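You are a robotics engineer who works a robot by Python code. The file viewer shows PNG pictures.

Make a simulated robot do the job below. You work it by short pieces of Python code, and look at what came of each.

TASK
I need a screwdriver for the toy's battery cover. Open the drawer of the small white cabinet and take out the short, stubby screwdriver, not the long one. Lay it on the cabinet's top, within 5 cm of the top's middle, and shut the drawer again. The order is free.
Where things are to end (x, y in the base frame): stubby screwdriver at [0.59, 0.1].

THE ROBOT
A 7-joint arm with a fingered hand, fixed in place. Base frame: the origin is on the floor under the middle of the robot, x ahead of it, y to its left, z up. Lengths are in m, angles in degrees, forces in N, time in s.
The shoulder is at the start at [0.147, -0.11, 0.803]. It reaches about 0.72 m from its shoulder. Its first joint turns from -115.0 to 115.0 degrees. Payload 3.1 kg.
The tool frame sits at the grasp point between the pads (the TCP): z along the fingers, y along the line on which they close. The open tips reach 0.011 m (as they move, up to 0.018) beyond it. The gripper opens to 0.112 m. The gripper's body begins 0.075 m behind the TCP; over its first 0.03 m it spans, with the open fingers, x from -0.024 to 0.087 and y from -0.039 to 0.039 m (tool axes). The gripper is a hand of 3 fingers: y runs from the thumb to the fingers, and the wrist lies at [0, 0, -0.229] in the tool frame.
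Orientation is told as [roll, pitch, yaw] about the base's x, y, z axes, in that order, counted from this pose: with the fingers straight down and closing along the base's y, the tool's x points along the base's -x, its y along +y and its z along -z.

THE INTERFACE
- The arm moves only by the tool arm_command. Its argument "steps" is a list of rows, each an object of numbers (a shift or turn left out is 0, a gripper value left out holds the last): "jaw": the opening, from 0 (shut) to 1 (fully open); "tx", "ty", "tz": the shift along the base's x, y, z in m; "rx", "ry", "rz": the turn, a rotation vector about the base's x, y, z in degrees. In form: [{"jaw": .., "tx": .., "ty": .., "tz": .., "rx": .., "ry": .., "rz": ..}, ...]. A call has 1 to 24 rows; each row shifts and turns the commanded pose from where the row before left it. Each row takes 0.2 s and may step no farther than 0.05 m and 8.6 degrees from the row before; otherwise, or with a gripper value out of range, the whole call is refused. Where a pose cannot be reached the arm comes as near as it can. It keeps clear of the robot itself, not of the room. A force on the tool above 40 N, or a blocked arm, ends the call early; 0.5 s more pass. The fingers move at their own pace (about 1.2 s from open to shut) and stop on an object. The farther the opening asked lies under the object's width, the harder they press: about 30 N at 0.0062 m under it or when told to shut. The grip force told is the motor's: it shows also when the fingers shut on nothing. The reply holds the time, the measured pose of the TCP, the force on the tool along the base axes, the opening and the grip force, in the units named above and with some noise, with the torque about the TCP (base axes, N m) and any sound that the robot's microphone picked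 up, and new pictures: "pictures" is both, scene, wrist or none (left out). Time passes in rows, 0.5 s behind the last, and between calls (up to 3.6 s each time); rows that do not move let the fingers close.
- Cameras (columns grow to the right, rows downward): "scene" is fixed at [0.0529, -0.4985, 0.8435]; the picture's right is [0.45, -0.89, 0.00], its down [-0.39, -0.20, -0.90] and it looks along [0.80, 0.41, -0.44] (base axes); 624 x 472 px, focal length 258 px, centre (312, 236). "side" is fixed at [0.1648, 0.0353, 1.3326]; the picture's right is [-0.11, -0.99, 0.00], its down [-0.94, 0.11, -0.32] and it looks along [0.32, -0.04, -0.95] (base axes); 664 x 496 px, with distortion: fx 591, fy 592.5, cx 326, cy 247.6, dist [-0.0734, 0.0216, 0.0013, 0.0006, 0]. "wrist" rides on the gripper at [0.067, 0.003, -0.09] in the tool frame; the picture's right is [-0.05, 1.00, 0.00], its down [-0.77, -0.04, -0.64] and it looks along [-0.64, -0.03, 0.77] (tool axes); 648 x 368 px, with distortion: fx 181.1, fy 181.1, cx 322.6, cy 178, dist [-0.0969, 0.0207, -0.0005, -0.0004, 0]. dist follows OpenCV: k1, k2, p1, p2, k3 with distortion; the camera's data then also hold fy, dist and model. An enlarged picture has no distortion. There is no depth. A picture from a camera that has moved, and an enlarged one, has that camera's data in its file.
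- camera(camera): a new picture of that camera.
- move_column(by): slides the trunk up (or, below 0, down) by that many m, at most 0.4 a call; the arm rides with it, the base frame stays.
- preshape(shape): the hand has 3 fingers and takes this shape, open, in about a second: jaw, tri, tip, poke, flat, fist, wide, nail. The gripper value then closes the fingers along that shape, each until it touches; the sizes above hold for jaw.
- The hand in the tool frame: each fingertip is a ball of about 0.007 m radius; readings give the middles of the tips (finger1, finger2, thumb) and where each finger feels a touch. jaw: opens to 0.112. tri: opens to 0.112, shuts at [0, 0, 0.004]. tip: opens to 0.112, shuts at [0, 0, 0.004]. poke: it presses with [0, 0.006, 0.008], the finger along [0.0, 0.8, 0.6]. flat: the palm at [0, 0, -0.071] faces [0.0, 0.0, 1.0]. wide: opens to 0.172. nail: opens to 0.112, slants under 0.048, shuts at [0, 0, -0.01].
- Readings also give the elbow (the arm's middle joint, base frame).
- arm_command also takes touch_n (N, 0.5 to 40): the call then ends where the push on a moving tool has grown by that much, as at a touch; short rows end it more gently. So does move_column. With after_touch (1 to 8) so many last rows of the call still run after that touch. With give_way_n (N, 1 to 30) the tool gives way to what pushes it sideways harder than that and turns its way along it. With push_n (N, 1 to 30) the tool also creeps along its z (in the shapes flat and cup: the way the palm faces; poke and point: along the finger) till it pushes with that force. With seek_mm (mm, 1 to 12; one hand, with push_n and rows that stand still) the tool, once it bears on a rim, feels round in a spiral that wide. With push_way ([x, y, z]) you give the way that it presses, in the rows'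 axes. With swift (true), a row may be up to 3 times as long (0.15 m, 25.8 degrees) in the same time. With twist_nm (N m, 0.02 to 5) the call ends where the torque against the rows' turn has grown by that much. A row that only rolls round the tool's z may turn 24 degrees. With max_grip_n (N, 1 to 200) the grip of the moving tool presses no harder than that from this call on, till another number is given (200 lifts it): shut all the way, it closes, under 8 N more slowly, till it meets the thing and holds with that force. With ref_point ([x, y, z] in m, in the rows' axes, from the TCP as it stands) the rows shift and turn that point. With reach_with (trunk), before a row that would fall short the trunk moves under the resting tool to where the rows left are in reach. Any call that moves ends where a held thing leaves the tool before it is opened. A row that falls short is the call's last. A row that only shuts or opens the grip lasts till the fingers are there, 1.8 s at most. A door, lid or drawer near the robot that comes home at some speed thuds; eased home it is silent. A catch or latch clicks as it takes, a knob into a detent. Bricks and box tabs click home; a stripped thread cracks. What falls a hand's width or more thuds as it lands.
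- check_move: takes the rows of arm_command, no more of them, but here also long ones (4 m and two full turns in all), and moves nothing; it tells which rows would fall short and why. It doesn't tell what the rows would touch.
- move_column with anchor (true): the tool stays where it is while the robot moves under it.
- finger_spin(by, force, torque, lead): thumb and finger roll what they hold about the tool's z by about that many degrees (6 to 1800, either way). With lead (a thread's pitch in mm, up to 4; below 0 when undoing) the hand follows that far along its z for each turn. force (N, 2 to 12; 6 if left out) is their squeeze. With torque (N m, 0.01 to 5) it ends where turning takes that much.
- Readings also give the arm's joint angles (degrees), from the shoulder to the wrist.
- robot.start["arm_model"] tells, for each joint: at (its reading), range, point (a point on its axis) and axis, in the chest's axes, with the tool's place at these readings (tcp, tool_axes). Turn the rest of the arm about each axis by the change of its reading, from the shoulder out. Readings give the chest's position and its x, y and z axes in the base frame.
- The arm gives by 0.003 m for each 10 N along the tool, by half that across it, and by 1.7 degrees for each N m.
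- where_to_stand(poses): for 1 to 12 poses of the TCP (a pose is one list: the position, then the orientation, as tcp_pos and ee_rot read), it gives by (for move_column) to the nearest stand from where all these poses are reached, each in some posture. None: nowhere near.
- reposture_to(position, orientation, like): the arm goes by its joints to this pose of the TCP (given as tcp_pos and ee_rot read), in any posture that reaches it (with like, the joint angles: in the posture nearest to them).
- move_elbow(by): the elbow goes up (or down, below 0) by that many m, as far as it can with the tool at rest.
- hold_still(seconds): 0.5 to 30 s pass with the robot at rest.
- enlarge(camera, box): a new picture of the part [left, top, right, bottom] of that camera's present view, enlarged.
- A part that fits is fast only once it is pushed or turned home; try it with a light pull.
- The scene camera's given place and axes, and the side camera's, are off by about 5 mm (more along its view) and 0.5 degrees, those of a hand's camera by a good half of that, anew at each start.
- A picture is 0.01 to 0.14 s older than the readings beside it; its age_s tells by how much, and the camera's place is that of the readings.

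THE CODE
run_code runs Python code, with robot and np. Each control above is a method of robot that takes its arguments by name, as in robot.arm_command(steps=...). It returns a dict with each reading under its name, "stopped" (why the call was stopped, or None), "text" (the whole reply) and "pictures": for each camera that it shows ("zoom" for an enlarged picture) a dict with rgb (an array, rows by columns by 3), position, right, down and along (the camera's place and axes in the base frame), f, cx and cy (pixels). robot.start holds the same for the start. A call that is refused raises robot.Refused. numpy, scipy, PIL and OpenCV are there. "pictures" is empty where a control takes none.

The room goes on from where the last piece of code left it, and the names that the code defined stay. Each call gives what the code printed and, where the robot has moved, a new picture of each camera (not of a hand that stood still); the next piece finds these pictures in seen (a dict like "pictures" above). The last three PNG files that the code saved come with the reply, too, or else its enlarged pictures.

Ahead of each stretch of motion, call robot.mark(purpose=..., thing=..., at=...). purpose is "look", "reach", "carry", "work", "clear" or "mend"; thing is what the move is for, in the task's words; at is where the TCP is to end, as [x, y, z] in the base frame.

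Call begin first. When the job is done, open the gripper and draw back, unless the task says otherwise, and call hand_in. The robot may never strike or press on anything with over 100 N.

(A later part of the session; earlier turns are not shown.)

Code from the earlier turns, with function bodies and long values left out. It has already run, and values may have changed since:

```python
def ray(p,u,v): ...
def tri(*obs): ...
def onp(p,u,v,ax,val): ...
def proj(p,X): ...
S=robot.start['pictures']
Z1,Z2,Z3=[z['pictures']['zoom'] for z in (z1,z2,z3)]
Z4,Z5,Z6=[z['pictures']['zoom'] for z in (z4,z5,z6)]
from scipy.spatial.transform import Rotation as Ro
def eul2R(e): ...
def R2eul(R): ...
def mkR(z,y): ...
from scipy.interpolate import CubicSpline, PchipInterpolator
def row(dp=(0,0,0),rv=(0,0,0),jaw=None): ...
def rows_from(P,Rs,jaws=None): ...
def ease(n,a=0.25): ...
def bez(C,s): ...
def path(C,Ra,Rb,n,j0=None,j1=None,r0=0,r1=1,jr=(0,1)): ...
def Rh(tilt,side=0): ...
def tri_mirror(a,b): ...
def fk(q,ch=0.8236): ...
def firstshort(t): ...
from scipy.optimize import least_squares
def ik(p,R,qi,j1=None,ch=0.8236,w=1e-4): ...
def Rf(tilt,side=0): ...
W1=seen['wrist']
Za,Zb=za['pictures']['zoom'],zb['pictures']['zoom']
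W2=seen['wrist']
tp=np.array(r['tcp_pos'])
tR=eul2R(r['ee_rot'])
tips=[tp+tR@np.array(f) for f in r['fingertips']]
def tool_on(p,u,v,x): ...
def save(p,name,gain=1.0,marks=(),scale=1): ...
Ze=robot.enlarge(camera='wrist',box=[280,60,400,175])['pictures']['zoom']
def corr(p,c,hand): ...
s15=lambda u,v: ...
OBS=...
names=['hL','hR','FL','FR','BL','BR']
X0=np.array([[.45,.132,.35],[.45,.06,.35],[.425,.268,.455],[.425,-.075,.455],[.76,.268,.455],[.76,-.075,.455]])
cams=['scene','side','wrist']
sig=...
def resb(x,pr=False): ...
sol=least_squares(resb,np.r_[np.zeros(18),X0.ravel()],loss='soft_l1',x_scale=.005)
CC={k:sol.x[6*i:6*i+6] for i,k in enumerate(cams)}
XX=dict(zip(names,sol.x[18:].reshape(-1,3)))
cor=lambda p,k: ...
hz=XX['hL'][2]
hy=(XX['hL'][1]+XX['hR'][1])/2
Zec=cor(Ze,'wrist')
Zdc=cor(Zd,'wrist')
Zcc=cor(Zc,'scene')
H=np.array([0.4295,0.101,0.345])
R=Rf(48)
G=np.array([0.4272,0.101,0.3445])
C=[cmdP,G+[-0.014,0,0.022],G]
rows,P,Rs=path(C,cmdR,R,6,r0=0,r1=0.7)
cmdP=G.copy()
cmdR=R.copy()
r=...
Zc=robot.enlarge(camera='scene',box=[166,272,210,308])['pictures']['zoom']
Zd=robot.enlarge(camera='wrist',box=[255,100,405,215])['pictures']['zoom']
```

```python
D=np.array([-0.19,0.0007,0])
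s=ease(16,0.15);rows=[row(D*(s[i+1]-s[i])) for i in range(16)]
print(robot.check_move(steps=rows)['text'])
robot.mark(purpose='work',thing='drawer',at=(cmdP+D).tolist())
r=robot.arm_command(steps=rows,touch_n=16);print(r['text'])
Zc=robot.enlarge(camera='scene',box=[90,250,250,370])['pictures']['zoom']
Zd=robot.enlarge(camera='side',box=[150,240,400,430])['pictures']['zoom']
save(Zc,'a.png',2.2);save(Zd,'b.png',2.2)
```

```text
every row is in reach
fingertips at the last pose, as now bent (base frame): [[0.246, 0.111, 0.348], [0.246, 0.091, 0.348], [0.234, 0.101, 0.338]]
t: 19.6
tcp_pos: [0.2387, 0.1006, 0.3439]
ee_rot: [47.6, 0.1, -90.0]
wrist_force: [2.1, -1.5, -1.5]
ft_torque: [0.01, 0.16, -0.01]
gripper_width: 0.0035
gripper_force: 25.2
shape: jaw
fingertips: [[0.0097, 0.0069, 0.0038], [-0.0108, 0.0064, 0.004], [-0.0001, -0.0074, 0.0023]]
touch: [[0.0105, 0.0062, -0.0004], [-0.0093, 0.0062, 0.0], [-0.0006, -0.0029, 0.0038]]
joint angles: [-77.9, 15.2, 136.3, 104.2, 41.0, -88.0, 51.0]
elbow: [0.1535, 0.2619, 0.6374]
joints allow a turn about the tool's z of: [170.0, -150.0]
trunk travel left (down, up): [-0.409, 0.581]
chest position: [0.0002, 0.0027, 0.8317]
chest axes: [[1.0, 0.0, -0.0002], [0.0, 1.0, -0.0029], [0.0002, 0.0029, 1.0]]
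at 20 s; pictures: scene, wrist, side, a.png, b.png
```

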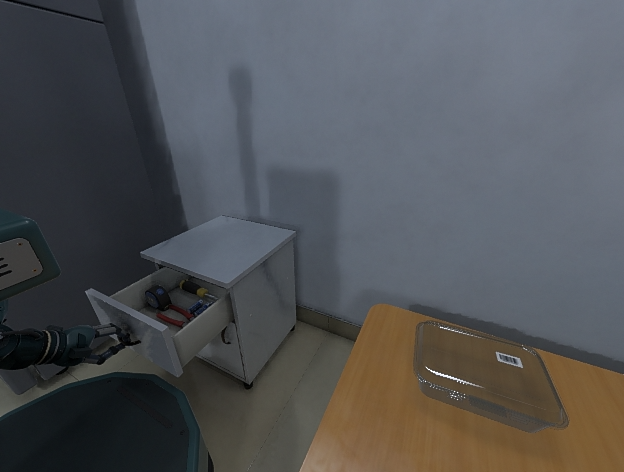

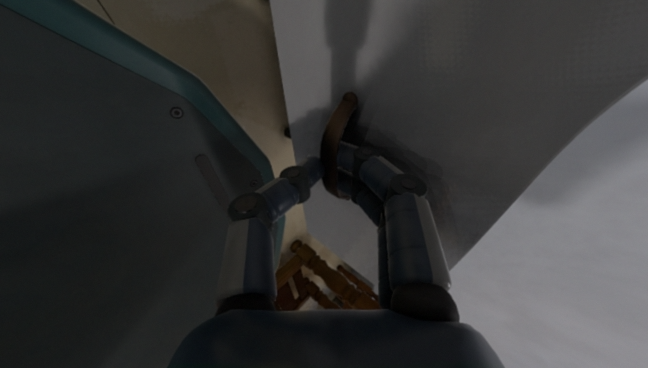

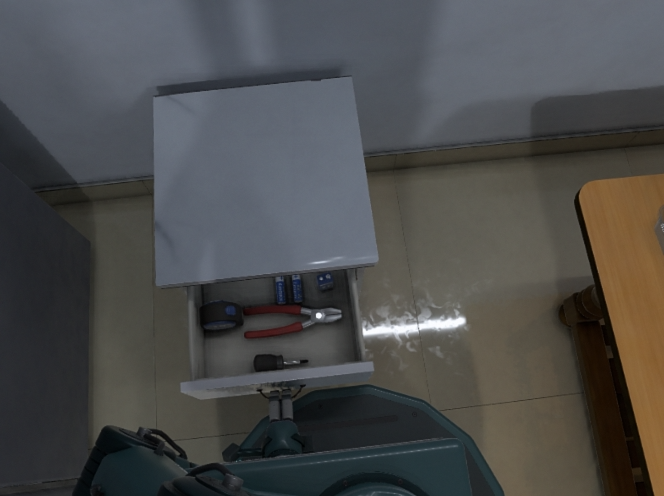

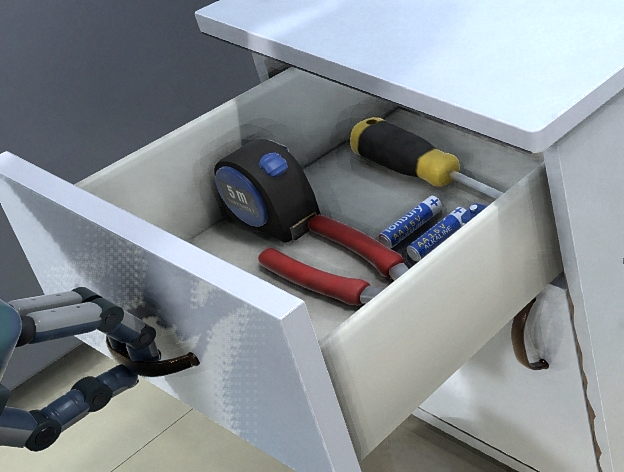

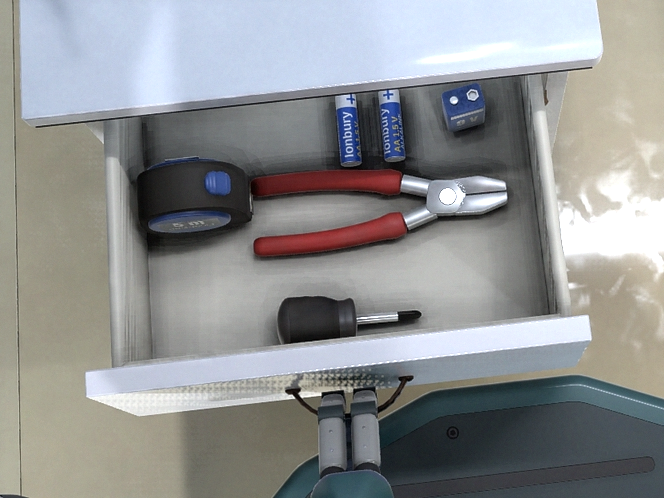

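```python
A1=cor(Zc,'scene');B1=cor(Zd,'side')
print('front top L outer',tri((A1,0,158),(B1,87,395)),'inner',tri((A1,6,151),(B1,86,371)))
print('front top R inner',tri((A1,304,301),(B1,589,315)),'outer',tri((A1,281,322),(B1,590,338)))
print('plier tip',tri((A1,263,256),(B1,256,247)))
print('plier red end',tri((A1,364,293),(B1,404,223)),tri((A1,397,268),(B1,401,182)))
print('batt',tri((A1,382,243),(B1,351,165)),tri((A1,413,258),(B1,394,160)))
print('tape btn',tri((A1,273,160),(B1,217,180)))
Zs=robot.enlarge(camera='side',box=[238,330,322,392])['pictures']['zoom'];save(Zs,'a.png',2.5)
print({k:v for k,v in Zs.items() if k!='rgb'})
```

```text
front top L outer (array([0.2665, 0.247 , 0.4271]), [0.0033589751243099032, 0.0033589751243098772]) inner (array([0.2756, 0.2477, 0.429 ]), [0.0010171199318855047, 0.0010171199318855877])
front top R inner (array([ 0.2748, -0.0451,  0.4292]), [1.986609043904564e-06, 1.9866090438504258e-06]) outer (array([ 0.2616, -0.044 ,  0.426 ]), [0.0004210243733556662, 0.0004210243733557144])
plier tip (array([0.3602, 0.1603, 0.3034]), [0.001152197971877524, 0.0011521979718775257])
plier red end (array([0.3656, 0.0591, 0.3059]), [7.553886243372973e-05, 7.553886243361608e-05]) (array([0.3937, 0.0584, 0.3056]), [0.00019133175074507653, 0.0001913317507450756])
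batt (array([0.409 , 0.0915, 0.3039]), [0.0010757937755108793, 0.0010757937755109129]) (array([0.4104, 0.0619, 0.2999]), [0.0006732353498649079, 0.00067323534986481])
tape btn (array([0.3953, 0.175 , 0.3623]), [0.0007830430194816155, 0.0007830430194816907])
{'position': array([0.1648, 0.0353, 1.3326]), 'right': array([-0.1132, -0.9936,  0.    ]), 'down': array([-0.9418,  0.1073, -0.3187]), 'along': array([ 0.3166, -0.0361, -0.9479]), 'f': 4643.7, 'cx': 695.3, 'cy': -643.1, 'age_s': 0.112}
at 20 s; pictures: a.png
```

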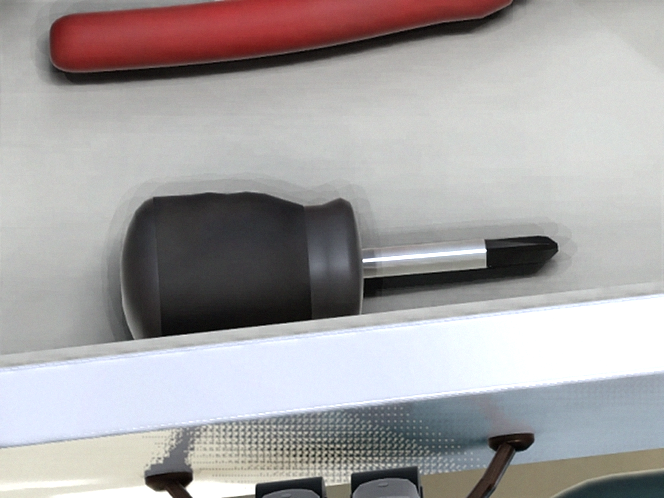

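```python
Zsc=cor(Zs,'side')
zc=0.314
for nm,uv in dict(butt=(121,280),neck=(362,262),tip=(558,247),far1=(160,196),far2=(235,193),far3=(305,206),far4=(345,199)).items(): print(nm,onp(Zsc,*uv,2,zc))
for nm,uv in dict(inL=(0,366),inR=(664,294),in2L=(0,355),in2R=(664,283),outL=(0,444),outR=(664,372)).items(): print(nm,onp(Zsc,*uv,2,0.428),onp(Zsc,*uv,2,0.405))
print('plier',onp(Zsc,70,72,2,0.304),onp(Zsc,250,62,2,0.304),onp(Zsc,400,35,2,0.304))
print('side wall top',tri((A1,75,185),(B1,118,366)),onp(B1,562,312,2,.405), onp(B1,548,316,2,.298),onp(B1,152,355,2,.298))
print('feet',onp(Zsc,168,478,2,.345),onp(Zsc,511,440,2,.345))
# side wall height from scene: near wall's outer face y
for uv in [(320,343),(545,165),(362,458)]: print(uv,onp(A1,*uv,1,-0.036))
```

```text
butt [0.3064 0.1487 0.314 ]
neck [0.3042 0.0964 0.314 ]
tip [0.3025 0.0538 0.314 ]
far1 [0.3235 0.1388 0.314 ]
far2 [0.3222 0.1225 0.314 ]
far3 [0.3176 0.1076 0.314 ]
far4 [0.3181 0.0988 0.314 ]
inL [0.2767 0.1603 0.428 ] [0.2796 0.1635 0.405 ]
inR [0.2756 0.0326 0.428 ] [0.2784 0.0325 0.405 ]
in2L [0.2788 0.1602 0.428 ] [0.2817 0.1634 0.405 ]
in2R [0.2776 0.0323 0.428 ] [0.2806 0.0322 0.405 ]
outL [0.2621 0.1613 0.428 ] [0.2647 0.1645 0.405 ]
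outR [0.2609 0.0342 0.428 ] [0.2634 0.0342 0.405 ]
plier [0.3547 0.1576 0.304 ] [0.3523 0.1177 0.304 ] [0.3544 0.084  0.304 ]
side wall top (array([0.2893, 0.2354, 0.3895]), [0.007249224333460407, 0.0072492243334604375]) [ 0.2814 -0.0315  0.405 ] [ 0.2936 -0.0297  0.298 ] [0.2985 0.2342 0.298 ]
feet [0.2604 0.1386 0.345 ] [0.2598 0.0672 0.345 ]
(320, 343) [ 0.2802 -0.036   0.3879]
(545, 165) [ 0.4609 -0.036   0.385 ]
(362, 458) [ 0.2818 -0.036   0.2887]
at 20 s; pictures: none, as the robot has not moved
```

```python
cmdP=G+D
def handpts(w):
    a=(w-0.023)/(0.112-0.023)
    J=lambda p,q:np.array(p)+(np.array(q)-p)*a
    ch=[J([.0185,.004],[.0615,.005]),J([.031,-.012],[.058,-.016]),J([.040,-.037],[.051,-.041]),np.array([.029,-.075])]
    out=[]
    for x,sg in ((.01,1),(-.01,1),(0,-1)):
        for i in range(3):
            for t in np.linspace(0,1,5):
                p=ch[i]+(ch[i+1]-ch[i])*t;out.append([x,sg*p[0],p[1],.007 if (i==0 and t<.6) else .0095])
    for z in (-.08,-.09,-.1):
        for x in(-.019,.019):
            for y in np.linspace(-.034,.034,5): out.append([x,y,z,.005])
        for x in (.03,.05,.07,.082):
            for y in(-.015,.02): out.append([x,y,z,.005])
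    for z in np.arange(-.12,-.17,-.01): out.append([0,0,z,.034])
    for z in np.arange(-.18,-.24,-.02): out.append([0,0,z,.05])
    return np.array(out)
def boxes(op=0.189):
    f=0.4495-op
    return dict(top=([.424,-.075,.432],[.766,.274,.450]),body=([.449 if op>.01 else .46,-.06,.0],[.76,.26,.432]),panel=([f,-.045,.29],[f+.0155,.248,.429]),inner=([f+.015,-.036,.29],[f+.0225,.24,.39]),
      wl=([f+.015,.232,.29],[.45,.242,.39]),wr=([f+.015,-.038,.29],[.45,-.028,.39]),tape=([f+.105,.16,.297],[f+.15,.232,.366]),bar=([f-.0215,.08,.34],[f-.0188,.122,.35]),
      shelf=([-.1,-.17,.69],[.146,.17,.755]),base=([-.3,-.25,0],[.27,.25,.255]))
def clear(p,R,w,B,skip=()):
    h=handpts(w);X=p+h[:,:3]@R.T;res={}
    for k,(lo,hi) in B.items():
        if k in skip: continue
        d=np.linalg.norm(np.maximum(0,np.maximum(np.array(lo)-X,X-np.array(hi))),axis=1)-h[:,3];res[k]=d.min()
    return res
def show(P,Rs,Ws,B,skip=()):
    for p,R,w in zip(P,Rs,Ws):
        c=clear(p,R,w,B,skip);ks=sorted(c,key=c.get)[:3]
        print(p.round(3),R2eul(R).round(0),'wr',(p-.229*R[:,2]).round(3),' '.join('%s %.0f'%(k,c[k]*1000) for k in ks))
def Rg(tilt,yaw):  # lean about base y (positive: fingers point ahead), then roll about the tool's own axis
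    return Ro.from_euler('y',-tilt,degrees=True).as_matrix()@eul2R([0,0,yaw])
print(np.abs(Rg(48,-90)-Rf(48)).max())
def spline(K,n):
    K=np.array(K,float);f=PchipInterpolator(K[:,0],K[:,1:]);V=f(np.linspace(K[0,0],K[-1,0],n+1))
    return V[:,:3],[Rg(a,b) for a,b in V[:,3:5]],V[:,5]
K=[[0,*cmdP,48,-90,.018],
   [2,0.229,.102,.364,46,-90,.018],
   [5,0.218,.104,.388,28,-96,.018],
   [8,0.222,.108,.418,12,-113,.025],
   [11,0.245,.113,.452,4,-136,.04],
   [14,0.285,.119,.462,-2,-159,.06],
   [17,0.311,.122,.445,-6,-178,.07],
   [19,0.313,.122,.41,-8,-182,.07],
   [21,0.312,.122,.375,-8,-182,.07]]
P,Rs,Ws=spline(K,21);show(P,Rs,Ws,boxes())
rows=rows_from(P,Rs,Ws/.112)
print(max(np.linalg.norm([q['rx'],q['ry'],q['rz']]) for q in rows))
print(robot.check_move(steps=rows+[row([-.007,0,-.055])])['text'])
```

```text
2.2204460492503128e-16
[0.237 0.102 0.344] [ 48.   0. -90.] wr [0.067 0.102 0.498] panel 2 bar 3 inner 17
[0.233 0.102 0.355] [ 47.  -0. -90.] wr [0.064 0.102 0.51 ] panel 6 bar 7 inner 21
[0.229 0.102 0.364] [ 46.  -0. -90.] wr [0.064 0.102 0.523] panel 9 bar 11 inner 24
[0.224 0.102 0.372] [ 42.   1. -91.] wr [0.072 0.102 0.543] panel 12 bar 18 inner 28
[0.22  0.103 0.38 ] [ 35.   2. -93.] wr [0.089 0.103 0.568] panel 13 bar 28 inner 30
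[0.218 0.104 0.388] [ 28.   3. -95.] wr [0.11  0.104 0.59 ] panel 12 inner 32 bar 35
[0.219 0.105 0.397] [  22.    4. -100.] wr [0.132 0.105 0.609] panel 8 inner 33 shelf 39
[0.22  0.107 0.407] [  16.    5. -106.] wr [0.155 0.107 0.627] panel 4 shelf 22 inner 33
[0.222 0.108 0.418] [  11.    5. -113.] wr [0.174 0.108 0.642] panel 2 shelf 14 inner 35
[0.227 0.11  0.43 ] [   8.    4. -120.] wr [0.192 0.11  0.657] panel 3 shelf 13 inner 40
[0.235 0.111 0.443] [   5.    4. -128.] wr [0.21  0.111 0.671] panel 6 shelf 21 inner 47
[0.245 0.113 0.452] [   3.    3. -136.] wr [0.229 0.113 0.68 ] panel 13 shelf 36 inner 53
[0.257 0.115 0.457] [   1.    1. -144.] wr [0.25  0.115 0.686] panel 17 shelf 55 inner 56
[0.272 0.117 0.461] [  -0.   -0. -152.] wr [0.273 0.117 0.69 ] panel 20 inner 59 shelf 77
[0.285 0.119 0.462] [  -1.   -2. -159.] wr [0.293 0.119 0.691] panel 22 inner 61 shelf 97
[0.296 0.12  0.46 ] [  -1.   -3. -166.] wr [0.31  0.12  0.688] panel 22 inner 59 top 88
[0.306 0.122 0.453] [  -1.   -5. -173.] wr [0.325 0.122 0.682] panel 25 inner 55 top 76
[0.311 0.122 0.445] [  -0.   -6. -178.] wr [0.335 0.122 0.673] panel 22 inner 48 top 65
[0.312 0.122 0.43 ] [  0.  -7. 179.] wr [0.341 0.122 0.657] panel 18 inner 34 top 48
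[0.313 0.122 0.41 ] [  0.  -8. 178.] wr [0.345 0.122 0.637] panel 17 inner 18 top 28
[0.313 0.122 0.392] [  0.  -8. 178.] wr [0.345 0.122 0.619] inner 11 top 16 panel 17
[0.312 0.122 0.375] [  0.  -8. 178.] wr [0.344 0.122 0.602] inner 9 top 13 panel 16
8.323044138712506
would fall short: row 6, 7, 8, 9, 10, 11, 12, 13, 14, 15, 16, 17, 18, 19, 20, 21, 22 (row 6: the arm would meet the robot's body; short by 0.009 m and 6.0 degrees; another posture of the arm reaches the last pose; with reach_with the robot looks for a place from which the rows are in reach)
fingertips at the last pose, as now bent (base frame): [[0.314, 0.114, 0.315], [0.295, 0.115, 0.318], [0.305, 0.128, 0.317]]
at 20 s; pictures: scene, wrist, side
```

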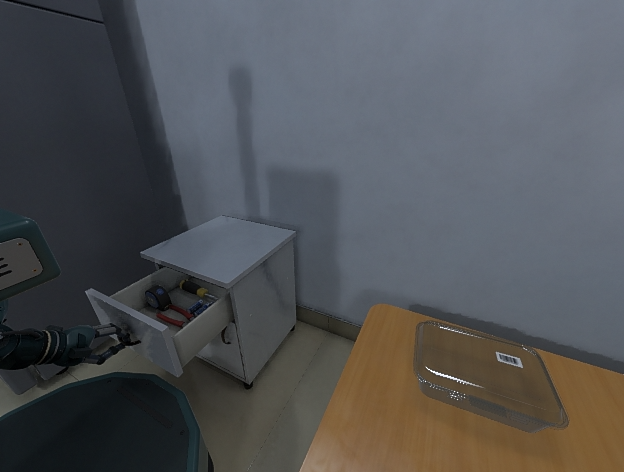

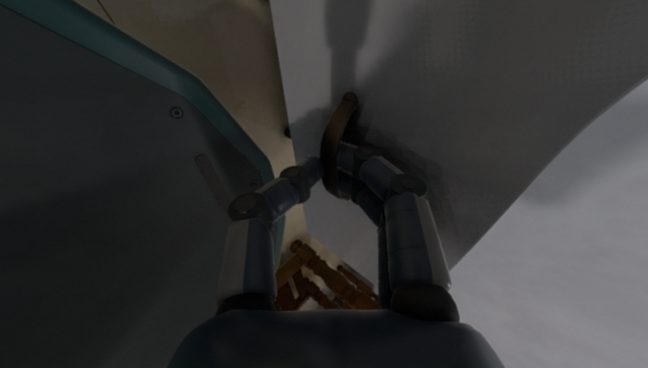

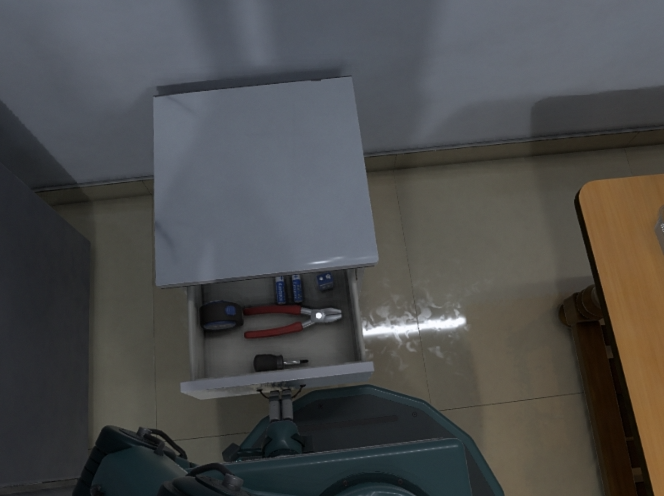

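```python
E=np.array([0.229,.102,.364])
rel=[row((E-cmdP)*0.45),row((E-cmdP)*0.55)]
for L in (0.06,0.085):
    z0=E[2]+L
    K=[[0,E[0],E[1],z0,48,-90,.018],
       [3,0.236,.105,z0*.3+.462*.7,38,-104,.026],
       [7,0.268,.113,.464,20,-134,.045],
       [11,0.300,.120,.460,2,-163,.064],
       [14,0.312,.122,.453,-8,-182,.07]]
    P,Rs,Ws=spline(K,14);B=boxes();B['shelf']=(np.array(B['shelf'][0])+[0,0,L],np.array(B['shelf'][1])+[0,0,L])
    show(P,Rs,Ws,B)
    rows=rows_from(P,Rs,Ws/.112)
    print(max(np.linalg.norm([q['rx'],q['ry'],q['rz']]) for q in rows))
    print(L,robot.check_move(steps=rel+rows+[row([0,0,-.03]),row([-.007,0,-(.453-L-.317-.03)])])['text'])
```

```text
[0.229 0.102 0.424] [ 48.   0. -90.] wr [0.059 0.102 0.577] panel 11 inner 47 bar 55
[0.23  0.103 0.435] [ 45.   3. -93.] wr [0.068 0.103 0.597] panel 15 inner 55 bar 65
[0.233 0.104 0.444] [ 41.   6. -96.] wr [0.08  0.104 0.615] panel 19 inner 59 bar 74
[0.236 0.105 0.451] [  37.    9. -101.] wr [0.095 0.105 0.631] panel 23 inner 62 shelf 76
[0.241 0.107 0.455] [  32.   11. -107.] wr [0.114 0.107 0.646] panel 26 shelf 62 inner 63
[0.25  0.109 0.46 ] [  26.   13. -115.] wr [0.138 0.109 0.659] panel 25 shelf 48 inner 63
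[0.259 0.111 0.463] [  20.   14. -124.] wr [0.164 0.111 0.671] panel 21 shelf 40 inner 62
[0.268 0.113 0.464] [  15.   14. -132.] wr [0.19  0.113 0.679] panel 19 shelf 42 inner 61
[0.277 0.115 0.464] [  10.   12. -140.] wr [0.216 0.115 0.684] panel 18 shelf 54 inner 59
[0.285 0.117 0.463] [   6.    9. -148.] wr [0.243 0.117 0.688] panel 19 inner 58 shelf 72
[0.294 0.119 0.461] [   2.    6. -156.] wr [0.269 0.119 0.689] panel 20 inner 58 shelf 92
[0.3  0.12 0.46] [   1.    2. -163.] wr [0.292 0.12  0.689] panel 22 inner 58 wl 93
[0.305 0.121 0.458] [  -0.   -2. -170.] wr [0.312 0.121 0.687] panel 26 inner 59 top 87
[0.309 0.122 0.456] [  -0.   -5. -176.] wr [0.329 0.122 0.684] panel 27 inner 58 top 77
[0.312 0.122 0.453] [  0.  -8. 178.] wr [0.344 0.122 0.68 ] panel 25 inner 55 top 68
9.348922565304314
0.06 would fall short: row 8, 9, 10, 11, 12, 13, 14, 15, 16, 17, 18 (row 8: the arm would meet the robot's body; short by 0.003 m and 3.0 degrees; another posture of the arm reaches the last pose; with reach_with the robot looks for a place from which the rows are in reach)
fingertips at the last pose, as now bent (base frame): [[0.314, 0.114, 0.312], [0.295, 0.115, 0.315], [0.305, 0.128, 0.314]]
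[0.229 0.102 0.449] [ 48.   0. -90.] wr [0.059 0.102 0.602] panel 27 inner 63 bar 79
[0.23  0.103 0.453] [ 45.   3. -93.] wr [0.068 0.103 0.615] panel 29 inner 66 bar 83
[0.233 0.104 0.456] [ 41.   6. -96.] wr [0.08  0.104 0.627] panel 30 inner 67 bar 85
[0.236 0.105 0.458] [  37.    9. -101.] wr [0.095 0.105 0.639] panel 30 inner 67 bar 87
[0.241 0.107 0.46 ] [  32.   11. -107.] wr [0.114 0.107 0.65 ] panel 30 inner 67 shelf 82
[0.25  0.109 0.462] [  26.   13. -115.] wr [0.138 0.109 0.662] panel 26 inner 65 shelf 71
[0.259 0.111 0.463] [  20.   14. -124.] wr [0.164 0.111 0.672] panel 22 inner 63 shelf 64
[0.268 0.113 0.464] [  15.   14. -132.] wr [0.19  0.113 0.679] panel 19 inner 61 shelf 64
[0.277 0.115 0.464] [  10.   12. -140.] wr [0.216 0.115 0.684] panel 18 inner 59 shelf 73
[0.285 0.117 0.463] [   6.    9. -148.] wr [0.243 0.117 0.688] panel 19 inner 58 shelf 88
[0.294 0.119 0.461] [   2.    6. -156.] wr [0.269 0.119 0.689] panel 20 inner 58 wl 96
[0.3  0.12 0.46] [   1.    2. -163.] wr [0.292 0.12  0.689] panel 22 inner 58 wl 93
[0.305 0.121 0.458] [  -0.   -2. -170.] wr [0.312 0.121 0.687] panel 26 inner 59 top 87
[0.309 0.122 0.456] [  -0.   -5. -176.] wr [0.329 0.122 0.684] panel 27 inner 58 top 77
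[0.312 0.122 0.453] [  0.  -8. 178.] wr [0.344 0.122 0.68 ] panel 25 inner 55 top 68
9.348922565304314
0.085 every row is in reach
fingertips at the last pose, as now bent (base frame): [[0.314, 0.114, 0.312], [0.295, 0.115, 0.314], [0.305, 0.128, 0.314]]
at 20 s; pictures: scene, wrist, side
```

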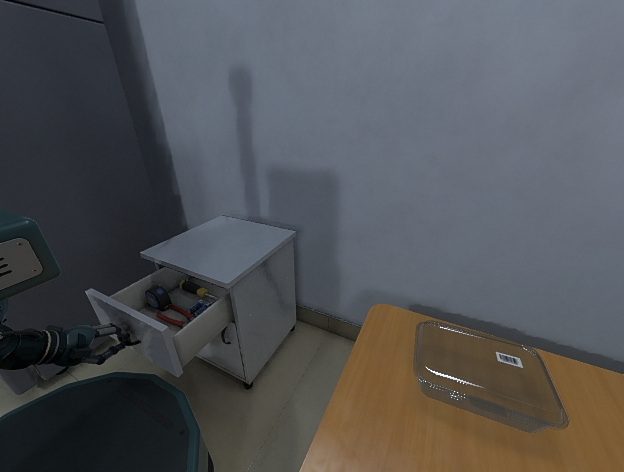

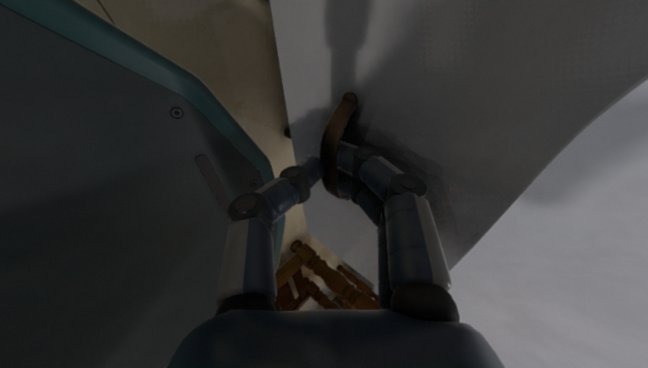

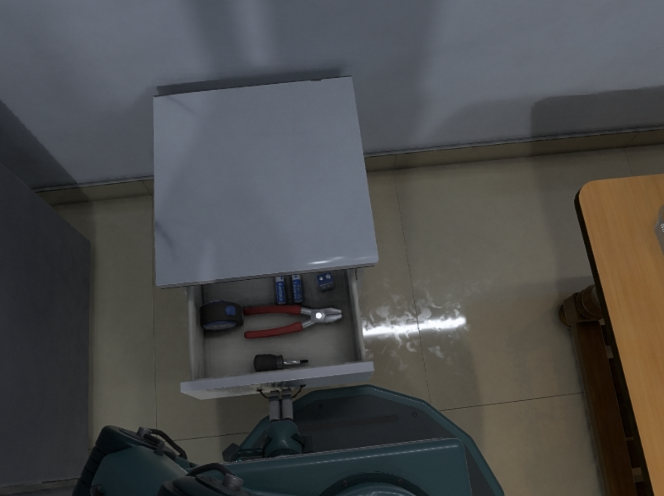

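```python
robot.mark(purpose='clear',thing='drawer handle',at=[0.228,0.102,0.455])
E=cmdP+[-0.010,0,0.021]
r=robot.arm_command(steps=[row(jaw=0.16),row([-0.001,0,0.004]),row([-0.003,0,0.008]),row([-0.006,0,0.009])]);print(r['text'])
assert r['stopped'] is None and np.linalg.norm(r['wrist_force'])<3
r=robot.move_column(by=0.09);print(r['text'])
cmdP=E+[0,0,0.09]
K=[[0,*cmdP,48,-90,.018],
   [3,0.236,.105,.460,39,-103,.026],
   [8,0.268,.113,.464,20,-134,.045],
   [13,0.302,.120,.460,0,-166,.065],
   [16,0.312,.122,.453,-8,-182,.07]]
P,Rs,Ws=spline(K,16);rows=rows_from(P,Rs,Ws/.112)
print(max(np.linalg.norm([q['rx'],q['ry'],q['rz']]) for q in rows))
print(robot.check_move(steps=rows+[row([0,0,-.03]),row([-.007,0,-.02]),row([0,0,-.04]),row([0,0,-.045])])['text'])
```

```text
t: 22.2
tcp_pos: [0.2292, 0.0996, 0.3661]
ee_rot: [47.9, 0.1, -90.0]
wrist_force: [-0.6, 0.0, -0.4]
ft_torque: [0.03, 0.02, -0.02]
gripper_width: 0.0193
gripper_force: 0.2
shape: jaw
fingertips: [[0.0096, 0.0161, 0.0038], [-0.01, 0.016, 0.0044], [0.0003, -0.0177, 0.0029]]
joint angles: [-82.5, 18.8, 133.6, 111.6, 41.6, -91.2, 54.7]
elbow: [0.1413, 0.2706, 0.6458]
joints allow a turn about the tool's z of: [150.0, -160.0]
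trunk travel left (down, up): [-0.409, 0.581]
chest position: [-0.0001, 0.0027, 0.8317]
chest axes: [[1.0, 0.0, 0.0003], [0.0, 1.0, -0.0028], [-0.0003, 0.0028, 1.0]]
t: 23.9
tcp_pos: [0.2275, 0.1022, 0.4554]
ee_rot: [48.0, 0.1, -90.1]
wrist_force: [0.4, -0.5, -0.3]
ft_torque: [0.02, 0.0, 0.01]
gripper_width: 0.0193
gripper_force: 0.0
shape: jaw
fingertips: [[0.0096, 0.0161, 0.0038], [-0.01, 0.016, 0.0044], [0.0003, -0.0177, 0.0029]]
joint angles: [-82.8, 18.9, 133.5, 111.6, 41.7, -91.0, 54.8]
elbow: [0.1406, 0.2727, 0.7374]
trunk travel left (down, up): [-0.499, 0.491]
chest position: [-0.0011, 0.0024, 0.9211]
chest axes: [[1.0, 0.0, 0.0004], [0.0, 1.0, -0.003], [-0.0004, 0.003, 1.0]]
7.849952770005608
every row is in reach
fingertips at the last pose, as now bent (base frame): [[0.314, 0.105, 0.314], [0.295, 0.105, 0.317], [0.306, 0.138, 0.316]]
at 24 s; pictures: scene, wrist, side
```

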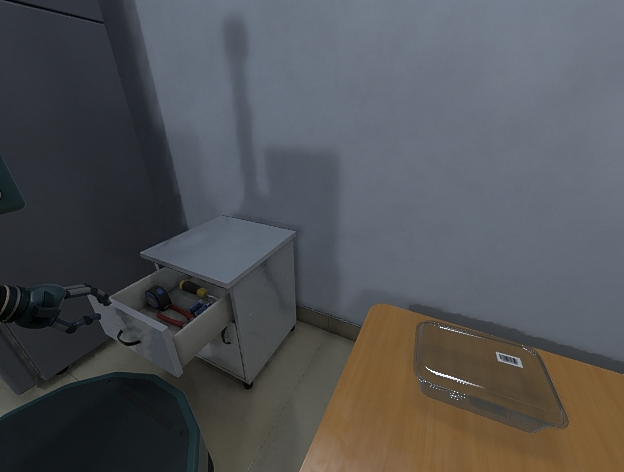

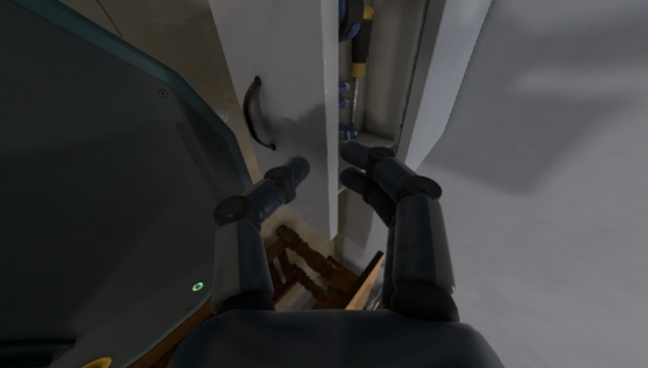

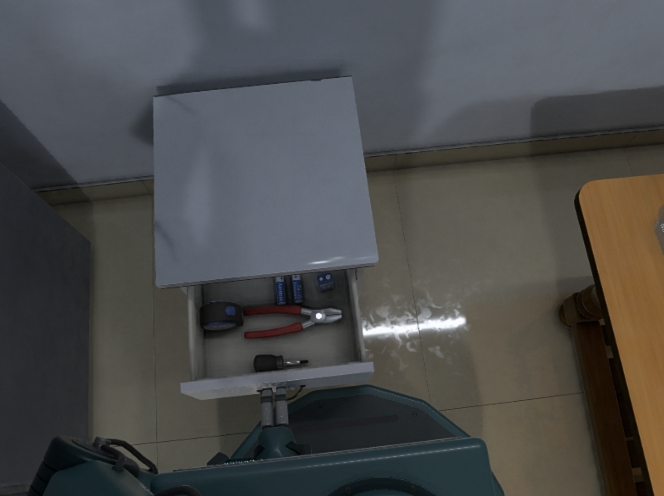

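```python
robot.mark(purpose='reach',thing='stubby screwdriver',at=[0.305,0.122,0.317])
r=robot.arm_command(steps=rows);print(r['text'])
cmdP=P[-1].copy();cmdR=Rs[-1].copy()
Zw=robot.enlarge(camera='wrist',box=[240,50,400,170])['pictures']['zoom'];save(Zw,'a.png',2.5,scale=1.5)
Zc=robot.enlarge(camera='scene',box=[70,200,250,370])['pictures']['zoom'];save(Zc,'b.png',2.2)
```

```text
t: 27.9
tcp_pos: [0.3129, 0.1201, 0.4546]
ee_rot: [0.4, -8.2, 177.9]
wrist_force: [-0.1, -0.3, 0.0]
ft_torque: [-0.04, 0.03, 0.0]
gripper_width: 0.0686
gripper_force: 0.1
shape: jaw
fingertips: [[0.0098, 0.0418, 0.0036], [-0.0102, 0.0431, 0.004], [0.0002, -0.0433, 0.0033]]
joint angles: [-38.3, 27.6, 86.3, 117.0, -5.9, -15.4, 108.3]
elbow: [0.401, 0.1339, 0.9042]
joints allow a turn about the tool's z of: [240.0, -360.0]
trunk travel left (down, up): [-0.499, 0.491]
chest position: [0.0014, 0.0014, 0.9212]
chest axes: [[1.0, 0.0, -0.0014], [0.0, 1.0, -0.0022], [0.0014, 0.0022, 1.0]]
at 28 s; pictures: scene, wrist, side, a.png, b.png
```

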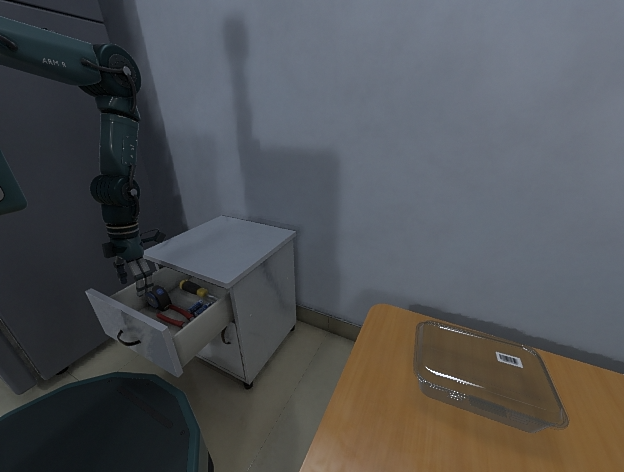

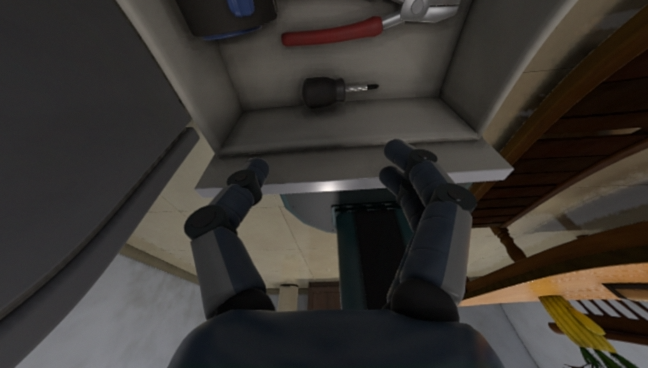

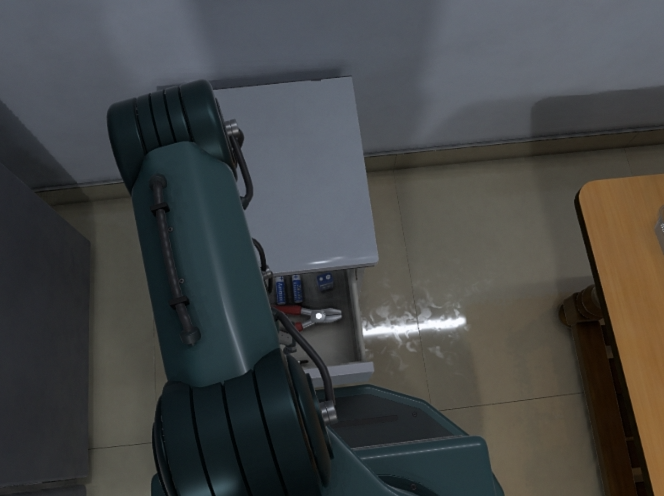

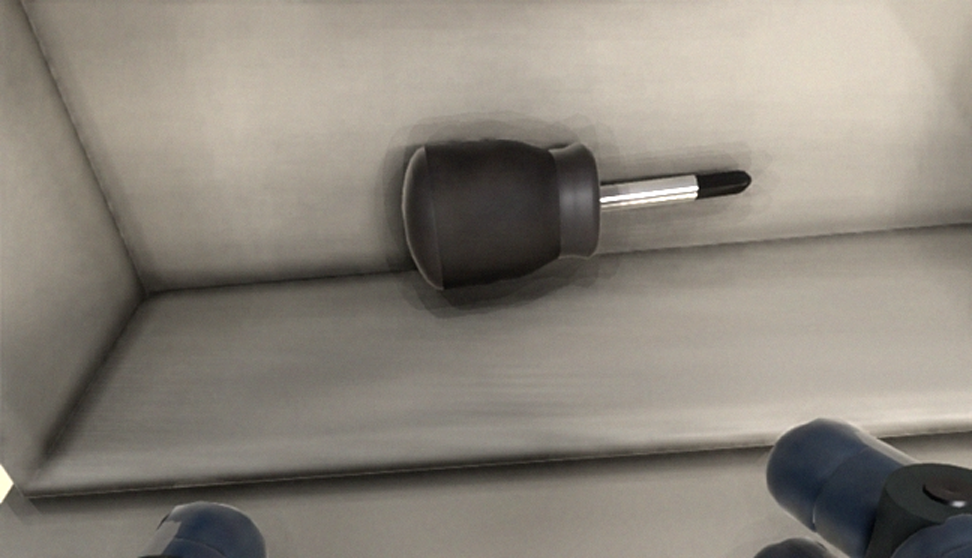

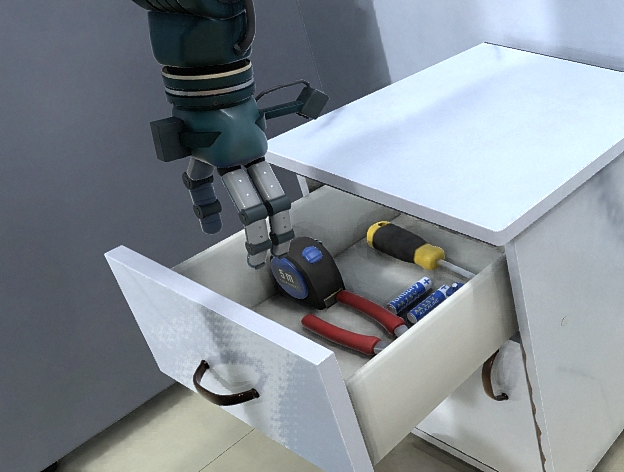

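```python
Zwc=cor(Zw,'wrist')
print('tip',tri((Zwc,*s15(751,180)),(Zsc,558,247)))
print('band',tri((Zwc,*s15(697,186)),(Zsc,486,253)))
print('neck',tri((Zwc,*s15(600,197)),(Zsc,362,262)))
print('butt',tri((Zwc,*s15(404,218)),(Zsc,121,280)))
for uv in [(404,218),(426,146),(443,289),(480,140),(490,283),(585,145),(590,258),(600,197),(751,180)]: print(uv,onp(Zwc,*s15(*uv),2,0.314))
for uv in [(147,293),(400,272),(700,245),(960,225)]: print('floor/wall',onp(Zwc,*s15(*uv),2,0.297))
for uv in [(25,497),(500,463),(950,433)]: print('wall top',onp(Zwc,*s15(*uv),0,0.275))
Zh=robot.enlarge(camera='scene',box=[95,218,175,278])['pictures']['zoom'];save(Zh,'a.png',3)
save(Za,'b.png',3)
tp3=np.array(r['tcp_pos']);tR3=eul2R(r['ee_rot'])
```

```text
tip (array([0.3037, 0.0536, 0.3071]), [0.0004403743517381721, 0.0004403743517381826])
band (array([0.304 , 0.0689, 0.3091]), [0.0008189812000363653, 0.0008189812000363076])
neck (array([0.3047, 0.0956, 0.3121]), [0.0009571438071356016, 0.0009571438071356116])
butt (array([0.306 , 0.148 , 0.3166]), [0.00039650566684197586, 0.00039650566684196935])
(404, 218) [0.3049 0.1479 0.314 ]
(426, 146) [0.3221 0.1393 0.314 ]
(443, 289) [0.2841 0.1401 0.314 ]
(480, 140) [0.3223 0.1255 0.314 ]
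(490, 283) [0.2846 0.1263 0.314 ]
(585, 145) [0.3189 0.0989 0.314 ]
(590, 258) [0.2894 0.0975 0.314 ]
(600, 197) [0.3058 0.0949 0.314 ]
(751, 180) [0.3066 0.0552 0.314 ]
floor/wall [0.2826 0.234  0.297 ]
floor/wall [0.2823 0.1542 0.297 ]
floor/wall [0.2825 0.0628 0.297 ]
floor/wall [ 0.2816 -0.0139  0.297 ]
wall top [0.275  0.2424 0.3842]
wall top [0.275  0.1253 0.3848]
wall top [0.275  0.0216 0.3861]
at 28 s; pictures: a.png, b.png
```

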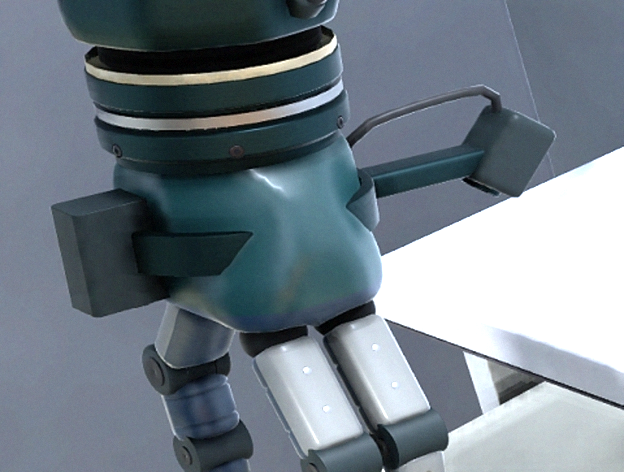

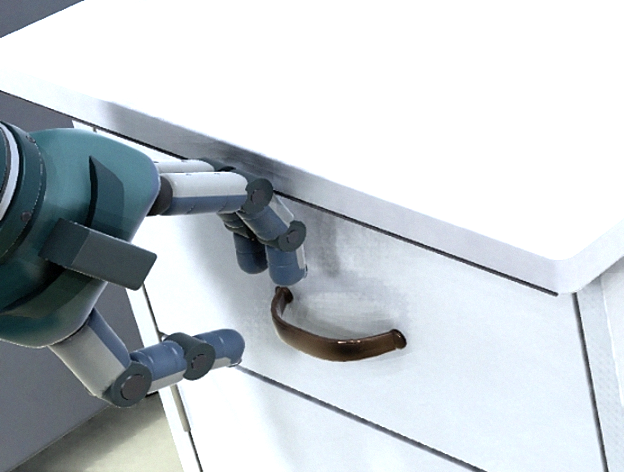

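```python
def intool(p,tp,tR):
    q=dict(p);q['position']=tR.T@(np.array(p['position'])-tp)
    for k in('right','down','along'): q[k]=tR.T@np.array(p[k])
    return q
Ht=intool(cor(Zh,'scene'),tp3,tR3);At=intool(cor(Za,'scene'),tp,tR)
# outer face corners: (fingers' side, near tips), (thumb side, near tips), (fingers' side, far), (thumb side, far)
for a,b in [((93,318),(157,255)),((72,304),(137,290)),((73,216),(88,228)),((52,205),(68,266))]:
    print(tri((Ht,*a),(At,*b)))
print('cam far corner',[onp(Ht,557,135,1,y) for y in(-.01,0,.015)],[onp(Ht,520,197,1,y) for y in(0,.015)])
print('flange',onp(Ht,85,60,1,0),onp(Ht,340,35,1,0),onp(Ht,100,160,1,0),onp(Ht,165,298,1,0),onp(Ht,381,270,1,0.02))
```

```text
(array([-0.046 ,  0.0079, -0.0904]), [0.00029956178779593764, 0.00029956178779589053])
(array([-0.0451, -0.0056, -0.0904]), [0.0007457052692532444, 0.000745705269253235])
(array([-0.0456,  0.0086, -0.1212]), [6.172991575564124e-05, 6.172991575564732e-05])
(array([-0.0446, -0.0052, -0.1204]), [0.00044741829971610945, 0.00044741829971613954])
cam far corner [array([ 0.1029, -0.01  , -0.1002]), array([ 0.0968,  0.    , -0.1041]), array([ 0.0875,  0.015 , -0.1098])] [array([ 0.0815,  0.    , -0.0864]), array([ 0.0726,  0.015 , -0.0925])]
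flange [-0.0319  0.     -0.1606] [ 0.0341  0.     -0.1531] [-0.0332  0.     -0.1319] [-0.0245  0.     -0.0871] [ 0.0244  0.02   -0.0844]
at 28 s; pictures: none, as the robot has not moved
```

```python
_hp=handpts
def handpts(w):
    ex=[[x,y,z,.002] for x in(-.044,-.035) for y in(-.006,.007) for z in(-.092,-.1,-.11,-.119)]+[[.085,0,-.1,.004],[.073,0,-.112,.004]]
    return np.vstack([_hp(w),ex])
G2=np.array([0.3065,0.1217,0.3198])
K=[[0,*cmdP,-8,-182,.07],[1,0.3118,.122,.444,-8,-182,.07],[4,0.310,.1218,.385,-9,-181.6,.07],[7,0.3085,.1217,.350,-11,-181.5,.07]]
P,Rs,Ws=spline(K,7);show(P,Rs,Ws,boxes());rows=rows_from(P,Rs)
K2=[K[-1],[9,0.3075,.1217,.331,-13.5,-181.5,.07],[11,*G2,-14,-181.5,.07]]
P2,Rs2,Ws2=spline(K2,4);show(P2,Rs2,Ws2,boxes());rows2=rows_from(P2,Rs2)
K3=[[0,*G2,-14,-181.5,.05],[2,0.3085,.1217,.35,-11,-181.5,.05],[4,0.312,.1217,.44,-8,-181.5,.05],[6,0.40,.12,.52,2,-181,.05],[8,0.56,.118,.51,13,-180,.05],[10,0.593,.118,.472,15,-180,.05]]
P3,Rs3,Ws3=spline(K3,10)
t=robot.check_move(steps=rows+rows2+rows_from(P3,Rs3))['text'];print(t)
assert t.startswith('every')
r=robot.arm_command(steps=rows);print(r['text'])
cmdP=P[-1].copy();cmdR=Rs[-1].copy()
Zw2=robot.enlarge(camera='wrist',box=[220,60,440,210])['pictures']['zoom'];save(Zw2,'a.png',2.5,scale=1.5)
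Zc=robot.enlarge(camera='scene',box=[100,235,220,345])['pictures']['zoom'];save(Zc,'b.png',2.2)
```

```text
[0.312 0.122 0.453] [  0.  -8. 178.] wr [0.344 0.122 0.68 ] panel 25 inner 55 top 68
[0.312 0.122 0.444] [  0.  -8. 178.] wr [0.344 0.122 0.671] panel 20 inner 47 top 60
[0.311 0.122 0.427] [  0.  -8. 178.] wr [0.344 0.122 0.653] panel 16 inner 31 top 43
[0.311 0.122 0.404] [  0.  -9. 178.] wr [0.345 0.122 0.631] inner 13 panel 15 top 24
[0.31  0.122 0.385] [  0.  -9. 178.] wr [0.346 0.122 0.611] inner 8 panel 15 top 15
[0.309 0.122 0.371] [  0. -10. 178.] wr [0.347 0.122 0.597] inner 7 top 11 panel 14
[0.309 0.122 0.359] [  0. -10. 178.] wr [0.35  0.122 0.585] inner 7 top 10 panel 14
[0.308 0.122 0.35 ] [  0. -11. 178.] wr [0.352 0.122 0.575] inner 7 top 9 panel 14
[0.308 0.122 0.35 ] [  0. -11. 178.] wr [0.352 0.122 0.575] inner 7 top 9 panel 14
[0.308 0.122 0.339] [  0. -13. 178.] wr [0.358 0.122 0.563] inner 6 panel 11 top 14
[0.308 0.122 0.331] [  0. -13. 178.] wr [0.361 0.122 0.554] inner 6 panel 8 top 17
[0.307 0.122 0.325] [  0. -14. 178.] wr [0.362 0.122 0.547] inner 5 panel 8 top 21
[0.306 0.122 0.32 ] [  0. -14. 178.] wr [0.362 0.122 0.542] inner 5 panel 8 tape 23
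every row is in reach
fingertips at the last pose, as now bent (base frame): [[0.604, 0.075, 0.472], [0.585, 0.075, 0.467], [0.594, 0.16, 0.47]]
t: 29.7
tcp_pos: [0.3086, 0.1211, 0.3509]
ee_rot: [0.5, -11.2, 178.4]
wrist_force: [1.0, 0.8, -0.9]
ft_torque: [0.03, 0.01, 0.0]
gripper_width: 0.0686
gripper_force: 0.1
shape: jaw
fingertips: [[0.0098, 0.0418, 0.0036], [-0.0102, 0.0431, 0.004], [0.0002, -0.0433, 0.0033]]
joint angles: [-38.9, 28.8, 111.1, 82.6, -32.8, -3.4, 134.1]
elbow: [0.3712, 0.1223, 0.8049]
joints allow a turn about the tool's z of: [40.0, -360.0]
trunk travel left (down, up): [-0.499, 0.491]
chest position: [0.0015, 0.0014, 0.9212]
chest axes: [[1.0, 0.0, -0.0015], [0.0, 1.0, -0.0021], [0.0015, 0.0021, 1.0]]
at 30 s; pictures: scene, wrist, side, a.png, b.png
```

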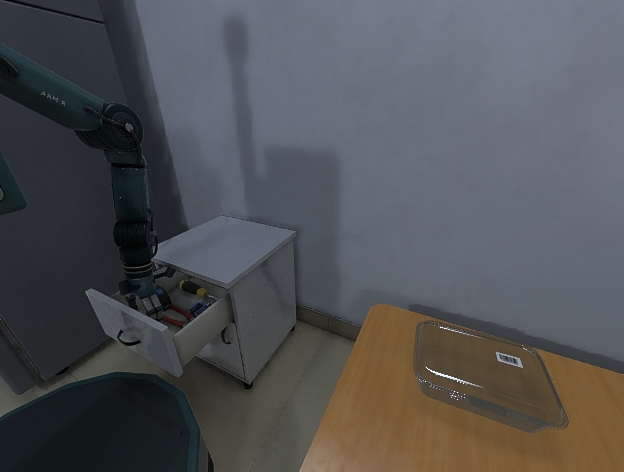

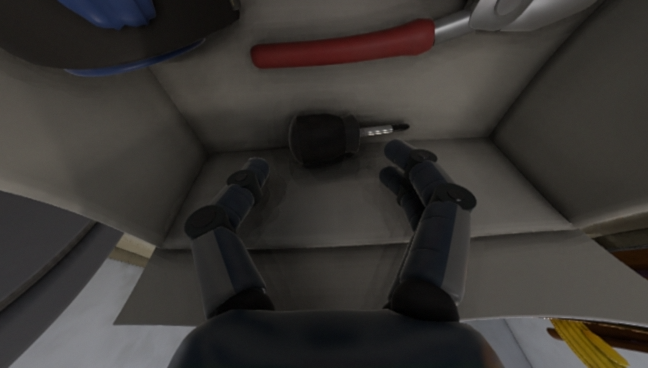

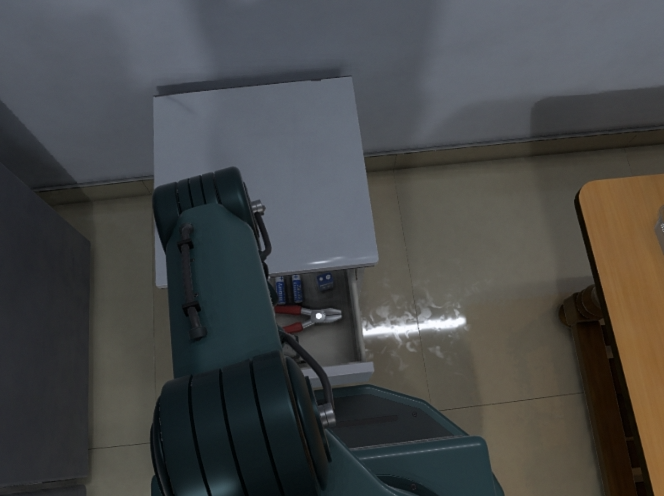

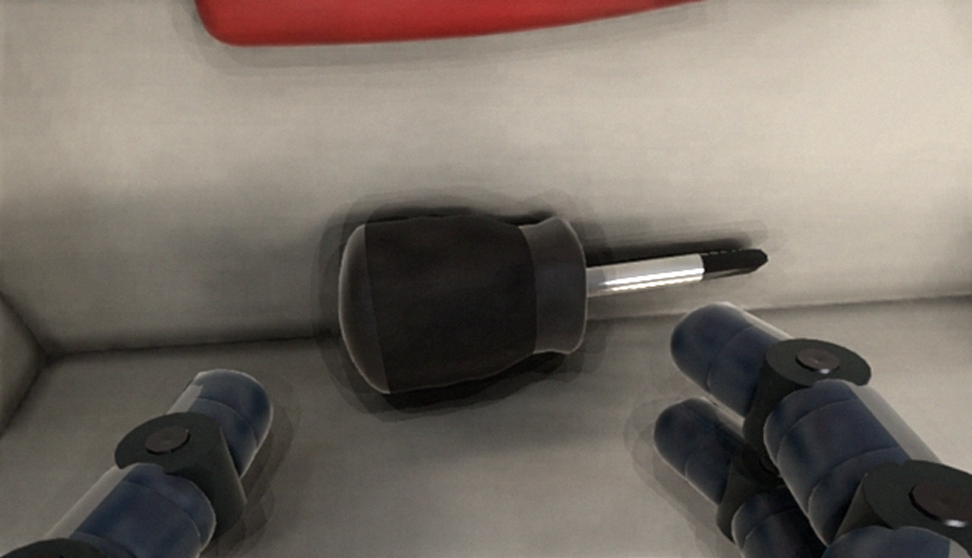

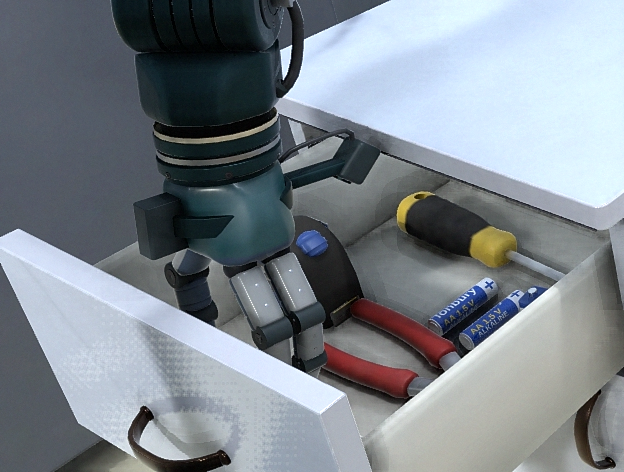

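```python
Zw2c=cor(Zw2,'wrist')
for nm,a,b,c in [('tip',(767,258),(751,180),(558,247)),('band',(703,267),(697,186),(486,253)),('neck',(586,283),(600,197),(362,262)),('butt',(340,305),(404,218),(121,280))]:
    print(nm,tri((Zw2c,*s15(*a)),(Zwc,*s15(*b)),(Zsc,*c)),tri((Zw2c,*s15(*a)),(Zwc,*s15(*b)))[0])
for uv in [(47,355),(300,338),(650,317),(960,297)]: print('floor/wall',onp(Zw2c,*s15(*uv),2,0.297))
print('corner',tri((Zw2c,*s15(47,355)),(Zwc,*s15(147,293))))
print(robot.check_move(steps=rows2)['text'])
q=np.array(r['joint angles'])
for p,R in zip(P2,Rs2):
    q,e,_=ik(p,R,q,None,0.9212,w=1e-3);print(q.round(1),round(e,4))
```

```text
tip (array([0.304 , 0.0529, 0.3057]), [0.0013861100459945928, 0.0006648785534668129, 0.0010997047479451374]) [0.3028 0.0514 0.3031]
band (array([0.3044, 0.0682, 0.3078]), [0.0015985100840759615, 0.0005678739917935357, 0.0015952779389094539]) [0.3033 0.0666 0.3053]
neck (array([0.3049, 0.0949, 0.3109]), [0.0015009051765235279, 0.0005167340172851888, 0.0017007350070797876]) [0.3037 0.0937 0.3084]
butt (array([0.306 , 0.1484, 0.314 ]), [0.0007645373984042032, 0.0011249196494781744, 0.0004279527267822188]) [0.3036 0.1491 0.31  ]
floor/wall [0.2838 0.2367 0.297 ]
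floor/wall [0.2838 0.1663 0.297 ]
floor/wall [0.2828 0.0728 0.297 ]
floor/wall [ 0.2825 -0.0066  0.297 ]
corner (array([0.2846, 0.2339, 0.299 ]), [0.0013285012464817874, 0.0013285012464818737])
would fall short: row 1, 2, 3 (row 1: the arm can't take that pose from this posture; short by 0.007 m and 1.0 degrees; another posture of the arm reaches the last pose; with reach_with the robot looks for a place from which the rows are in reach)
fingertips at the last pose, as now bent (base frame): [[0.315, 0.079, 0.315], [0.295, 0.079, 0.32], [0.307, 0.164, 0.318]]
[-38.6  27.6 111.7  81.9 -34.2  -3.6 136.4] 0.0001
[-34.7  20.9 114.6  78.6 -43.6  -3.5 148.6] 0.0007
[-30.1  13.2 116.9  75.8 -56.9  -4.  164.8] 0.0011
[-27.9   9.6 118.7  73.5 -62.6  -4.3 172. ] 0.0013
[-27.6   8.9 120.   71.9 -62.3  -4.3 172. ] 0.0015
at 30 s; pictures: scene, wrist, side
```

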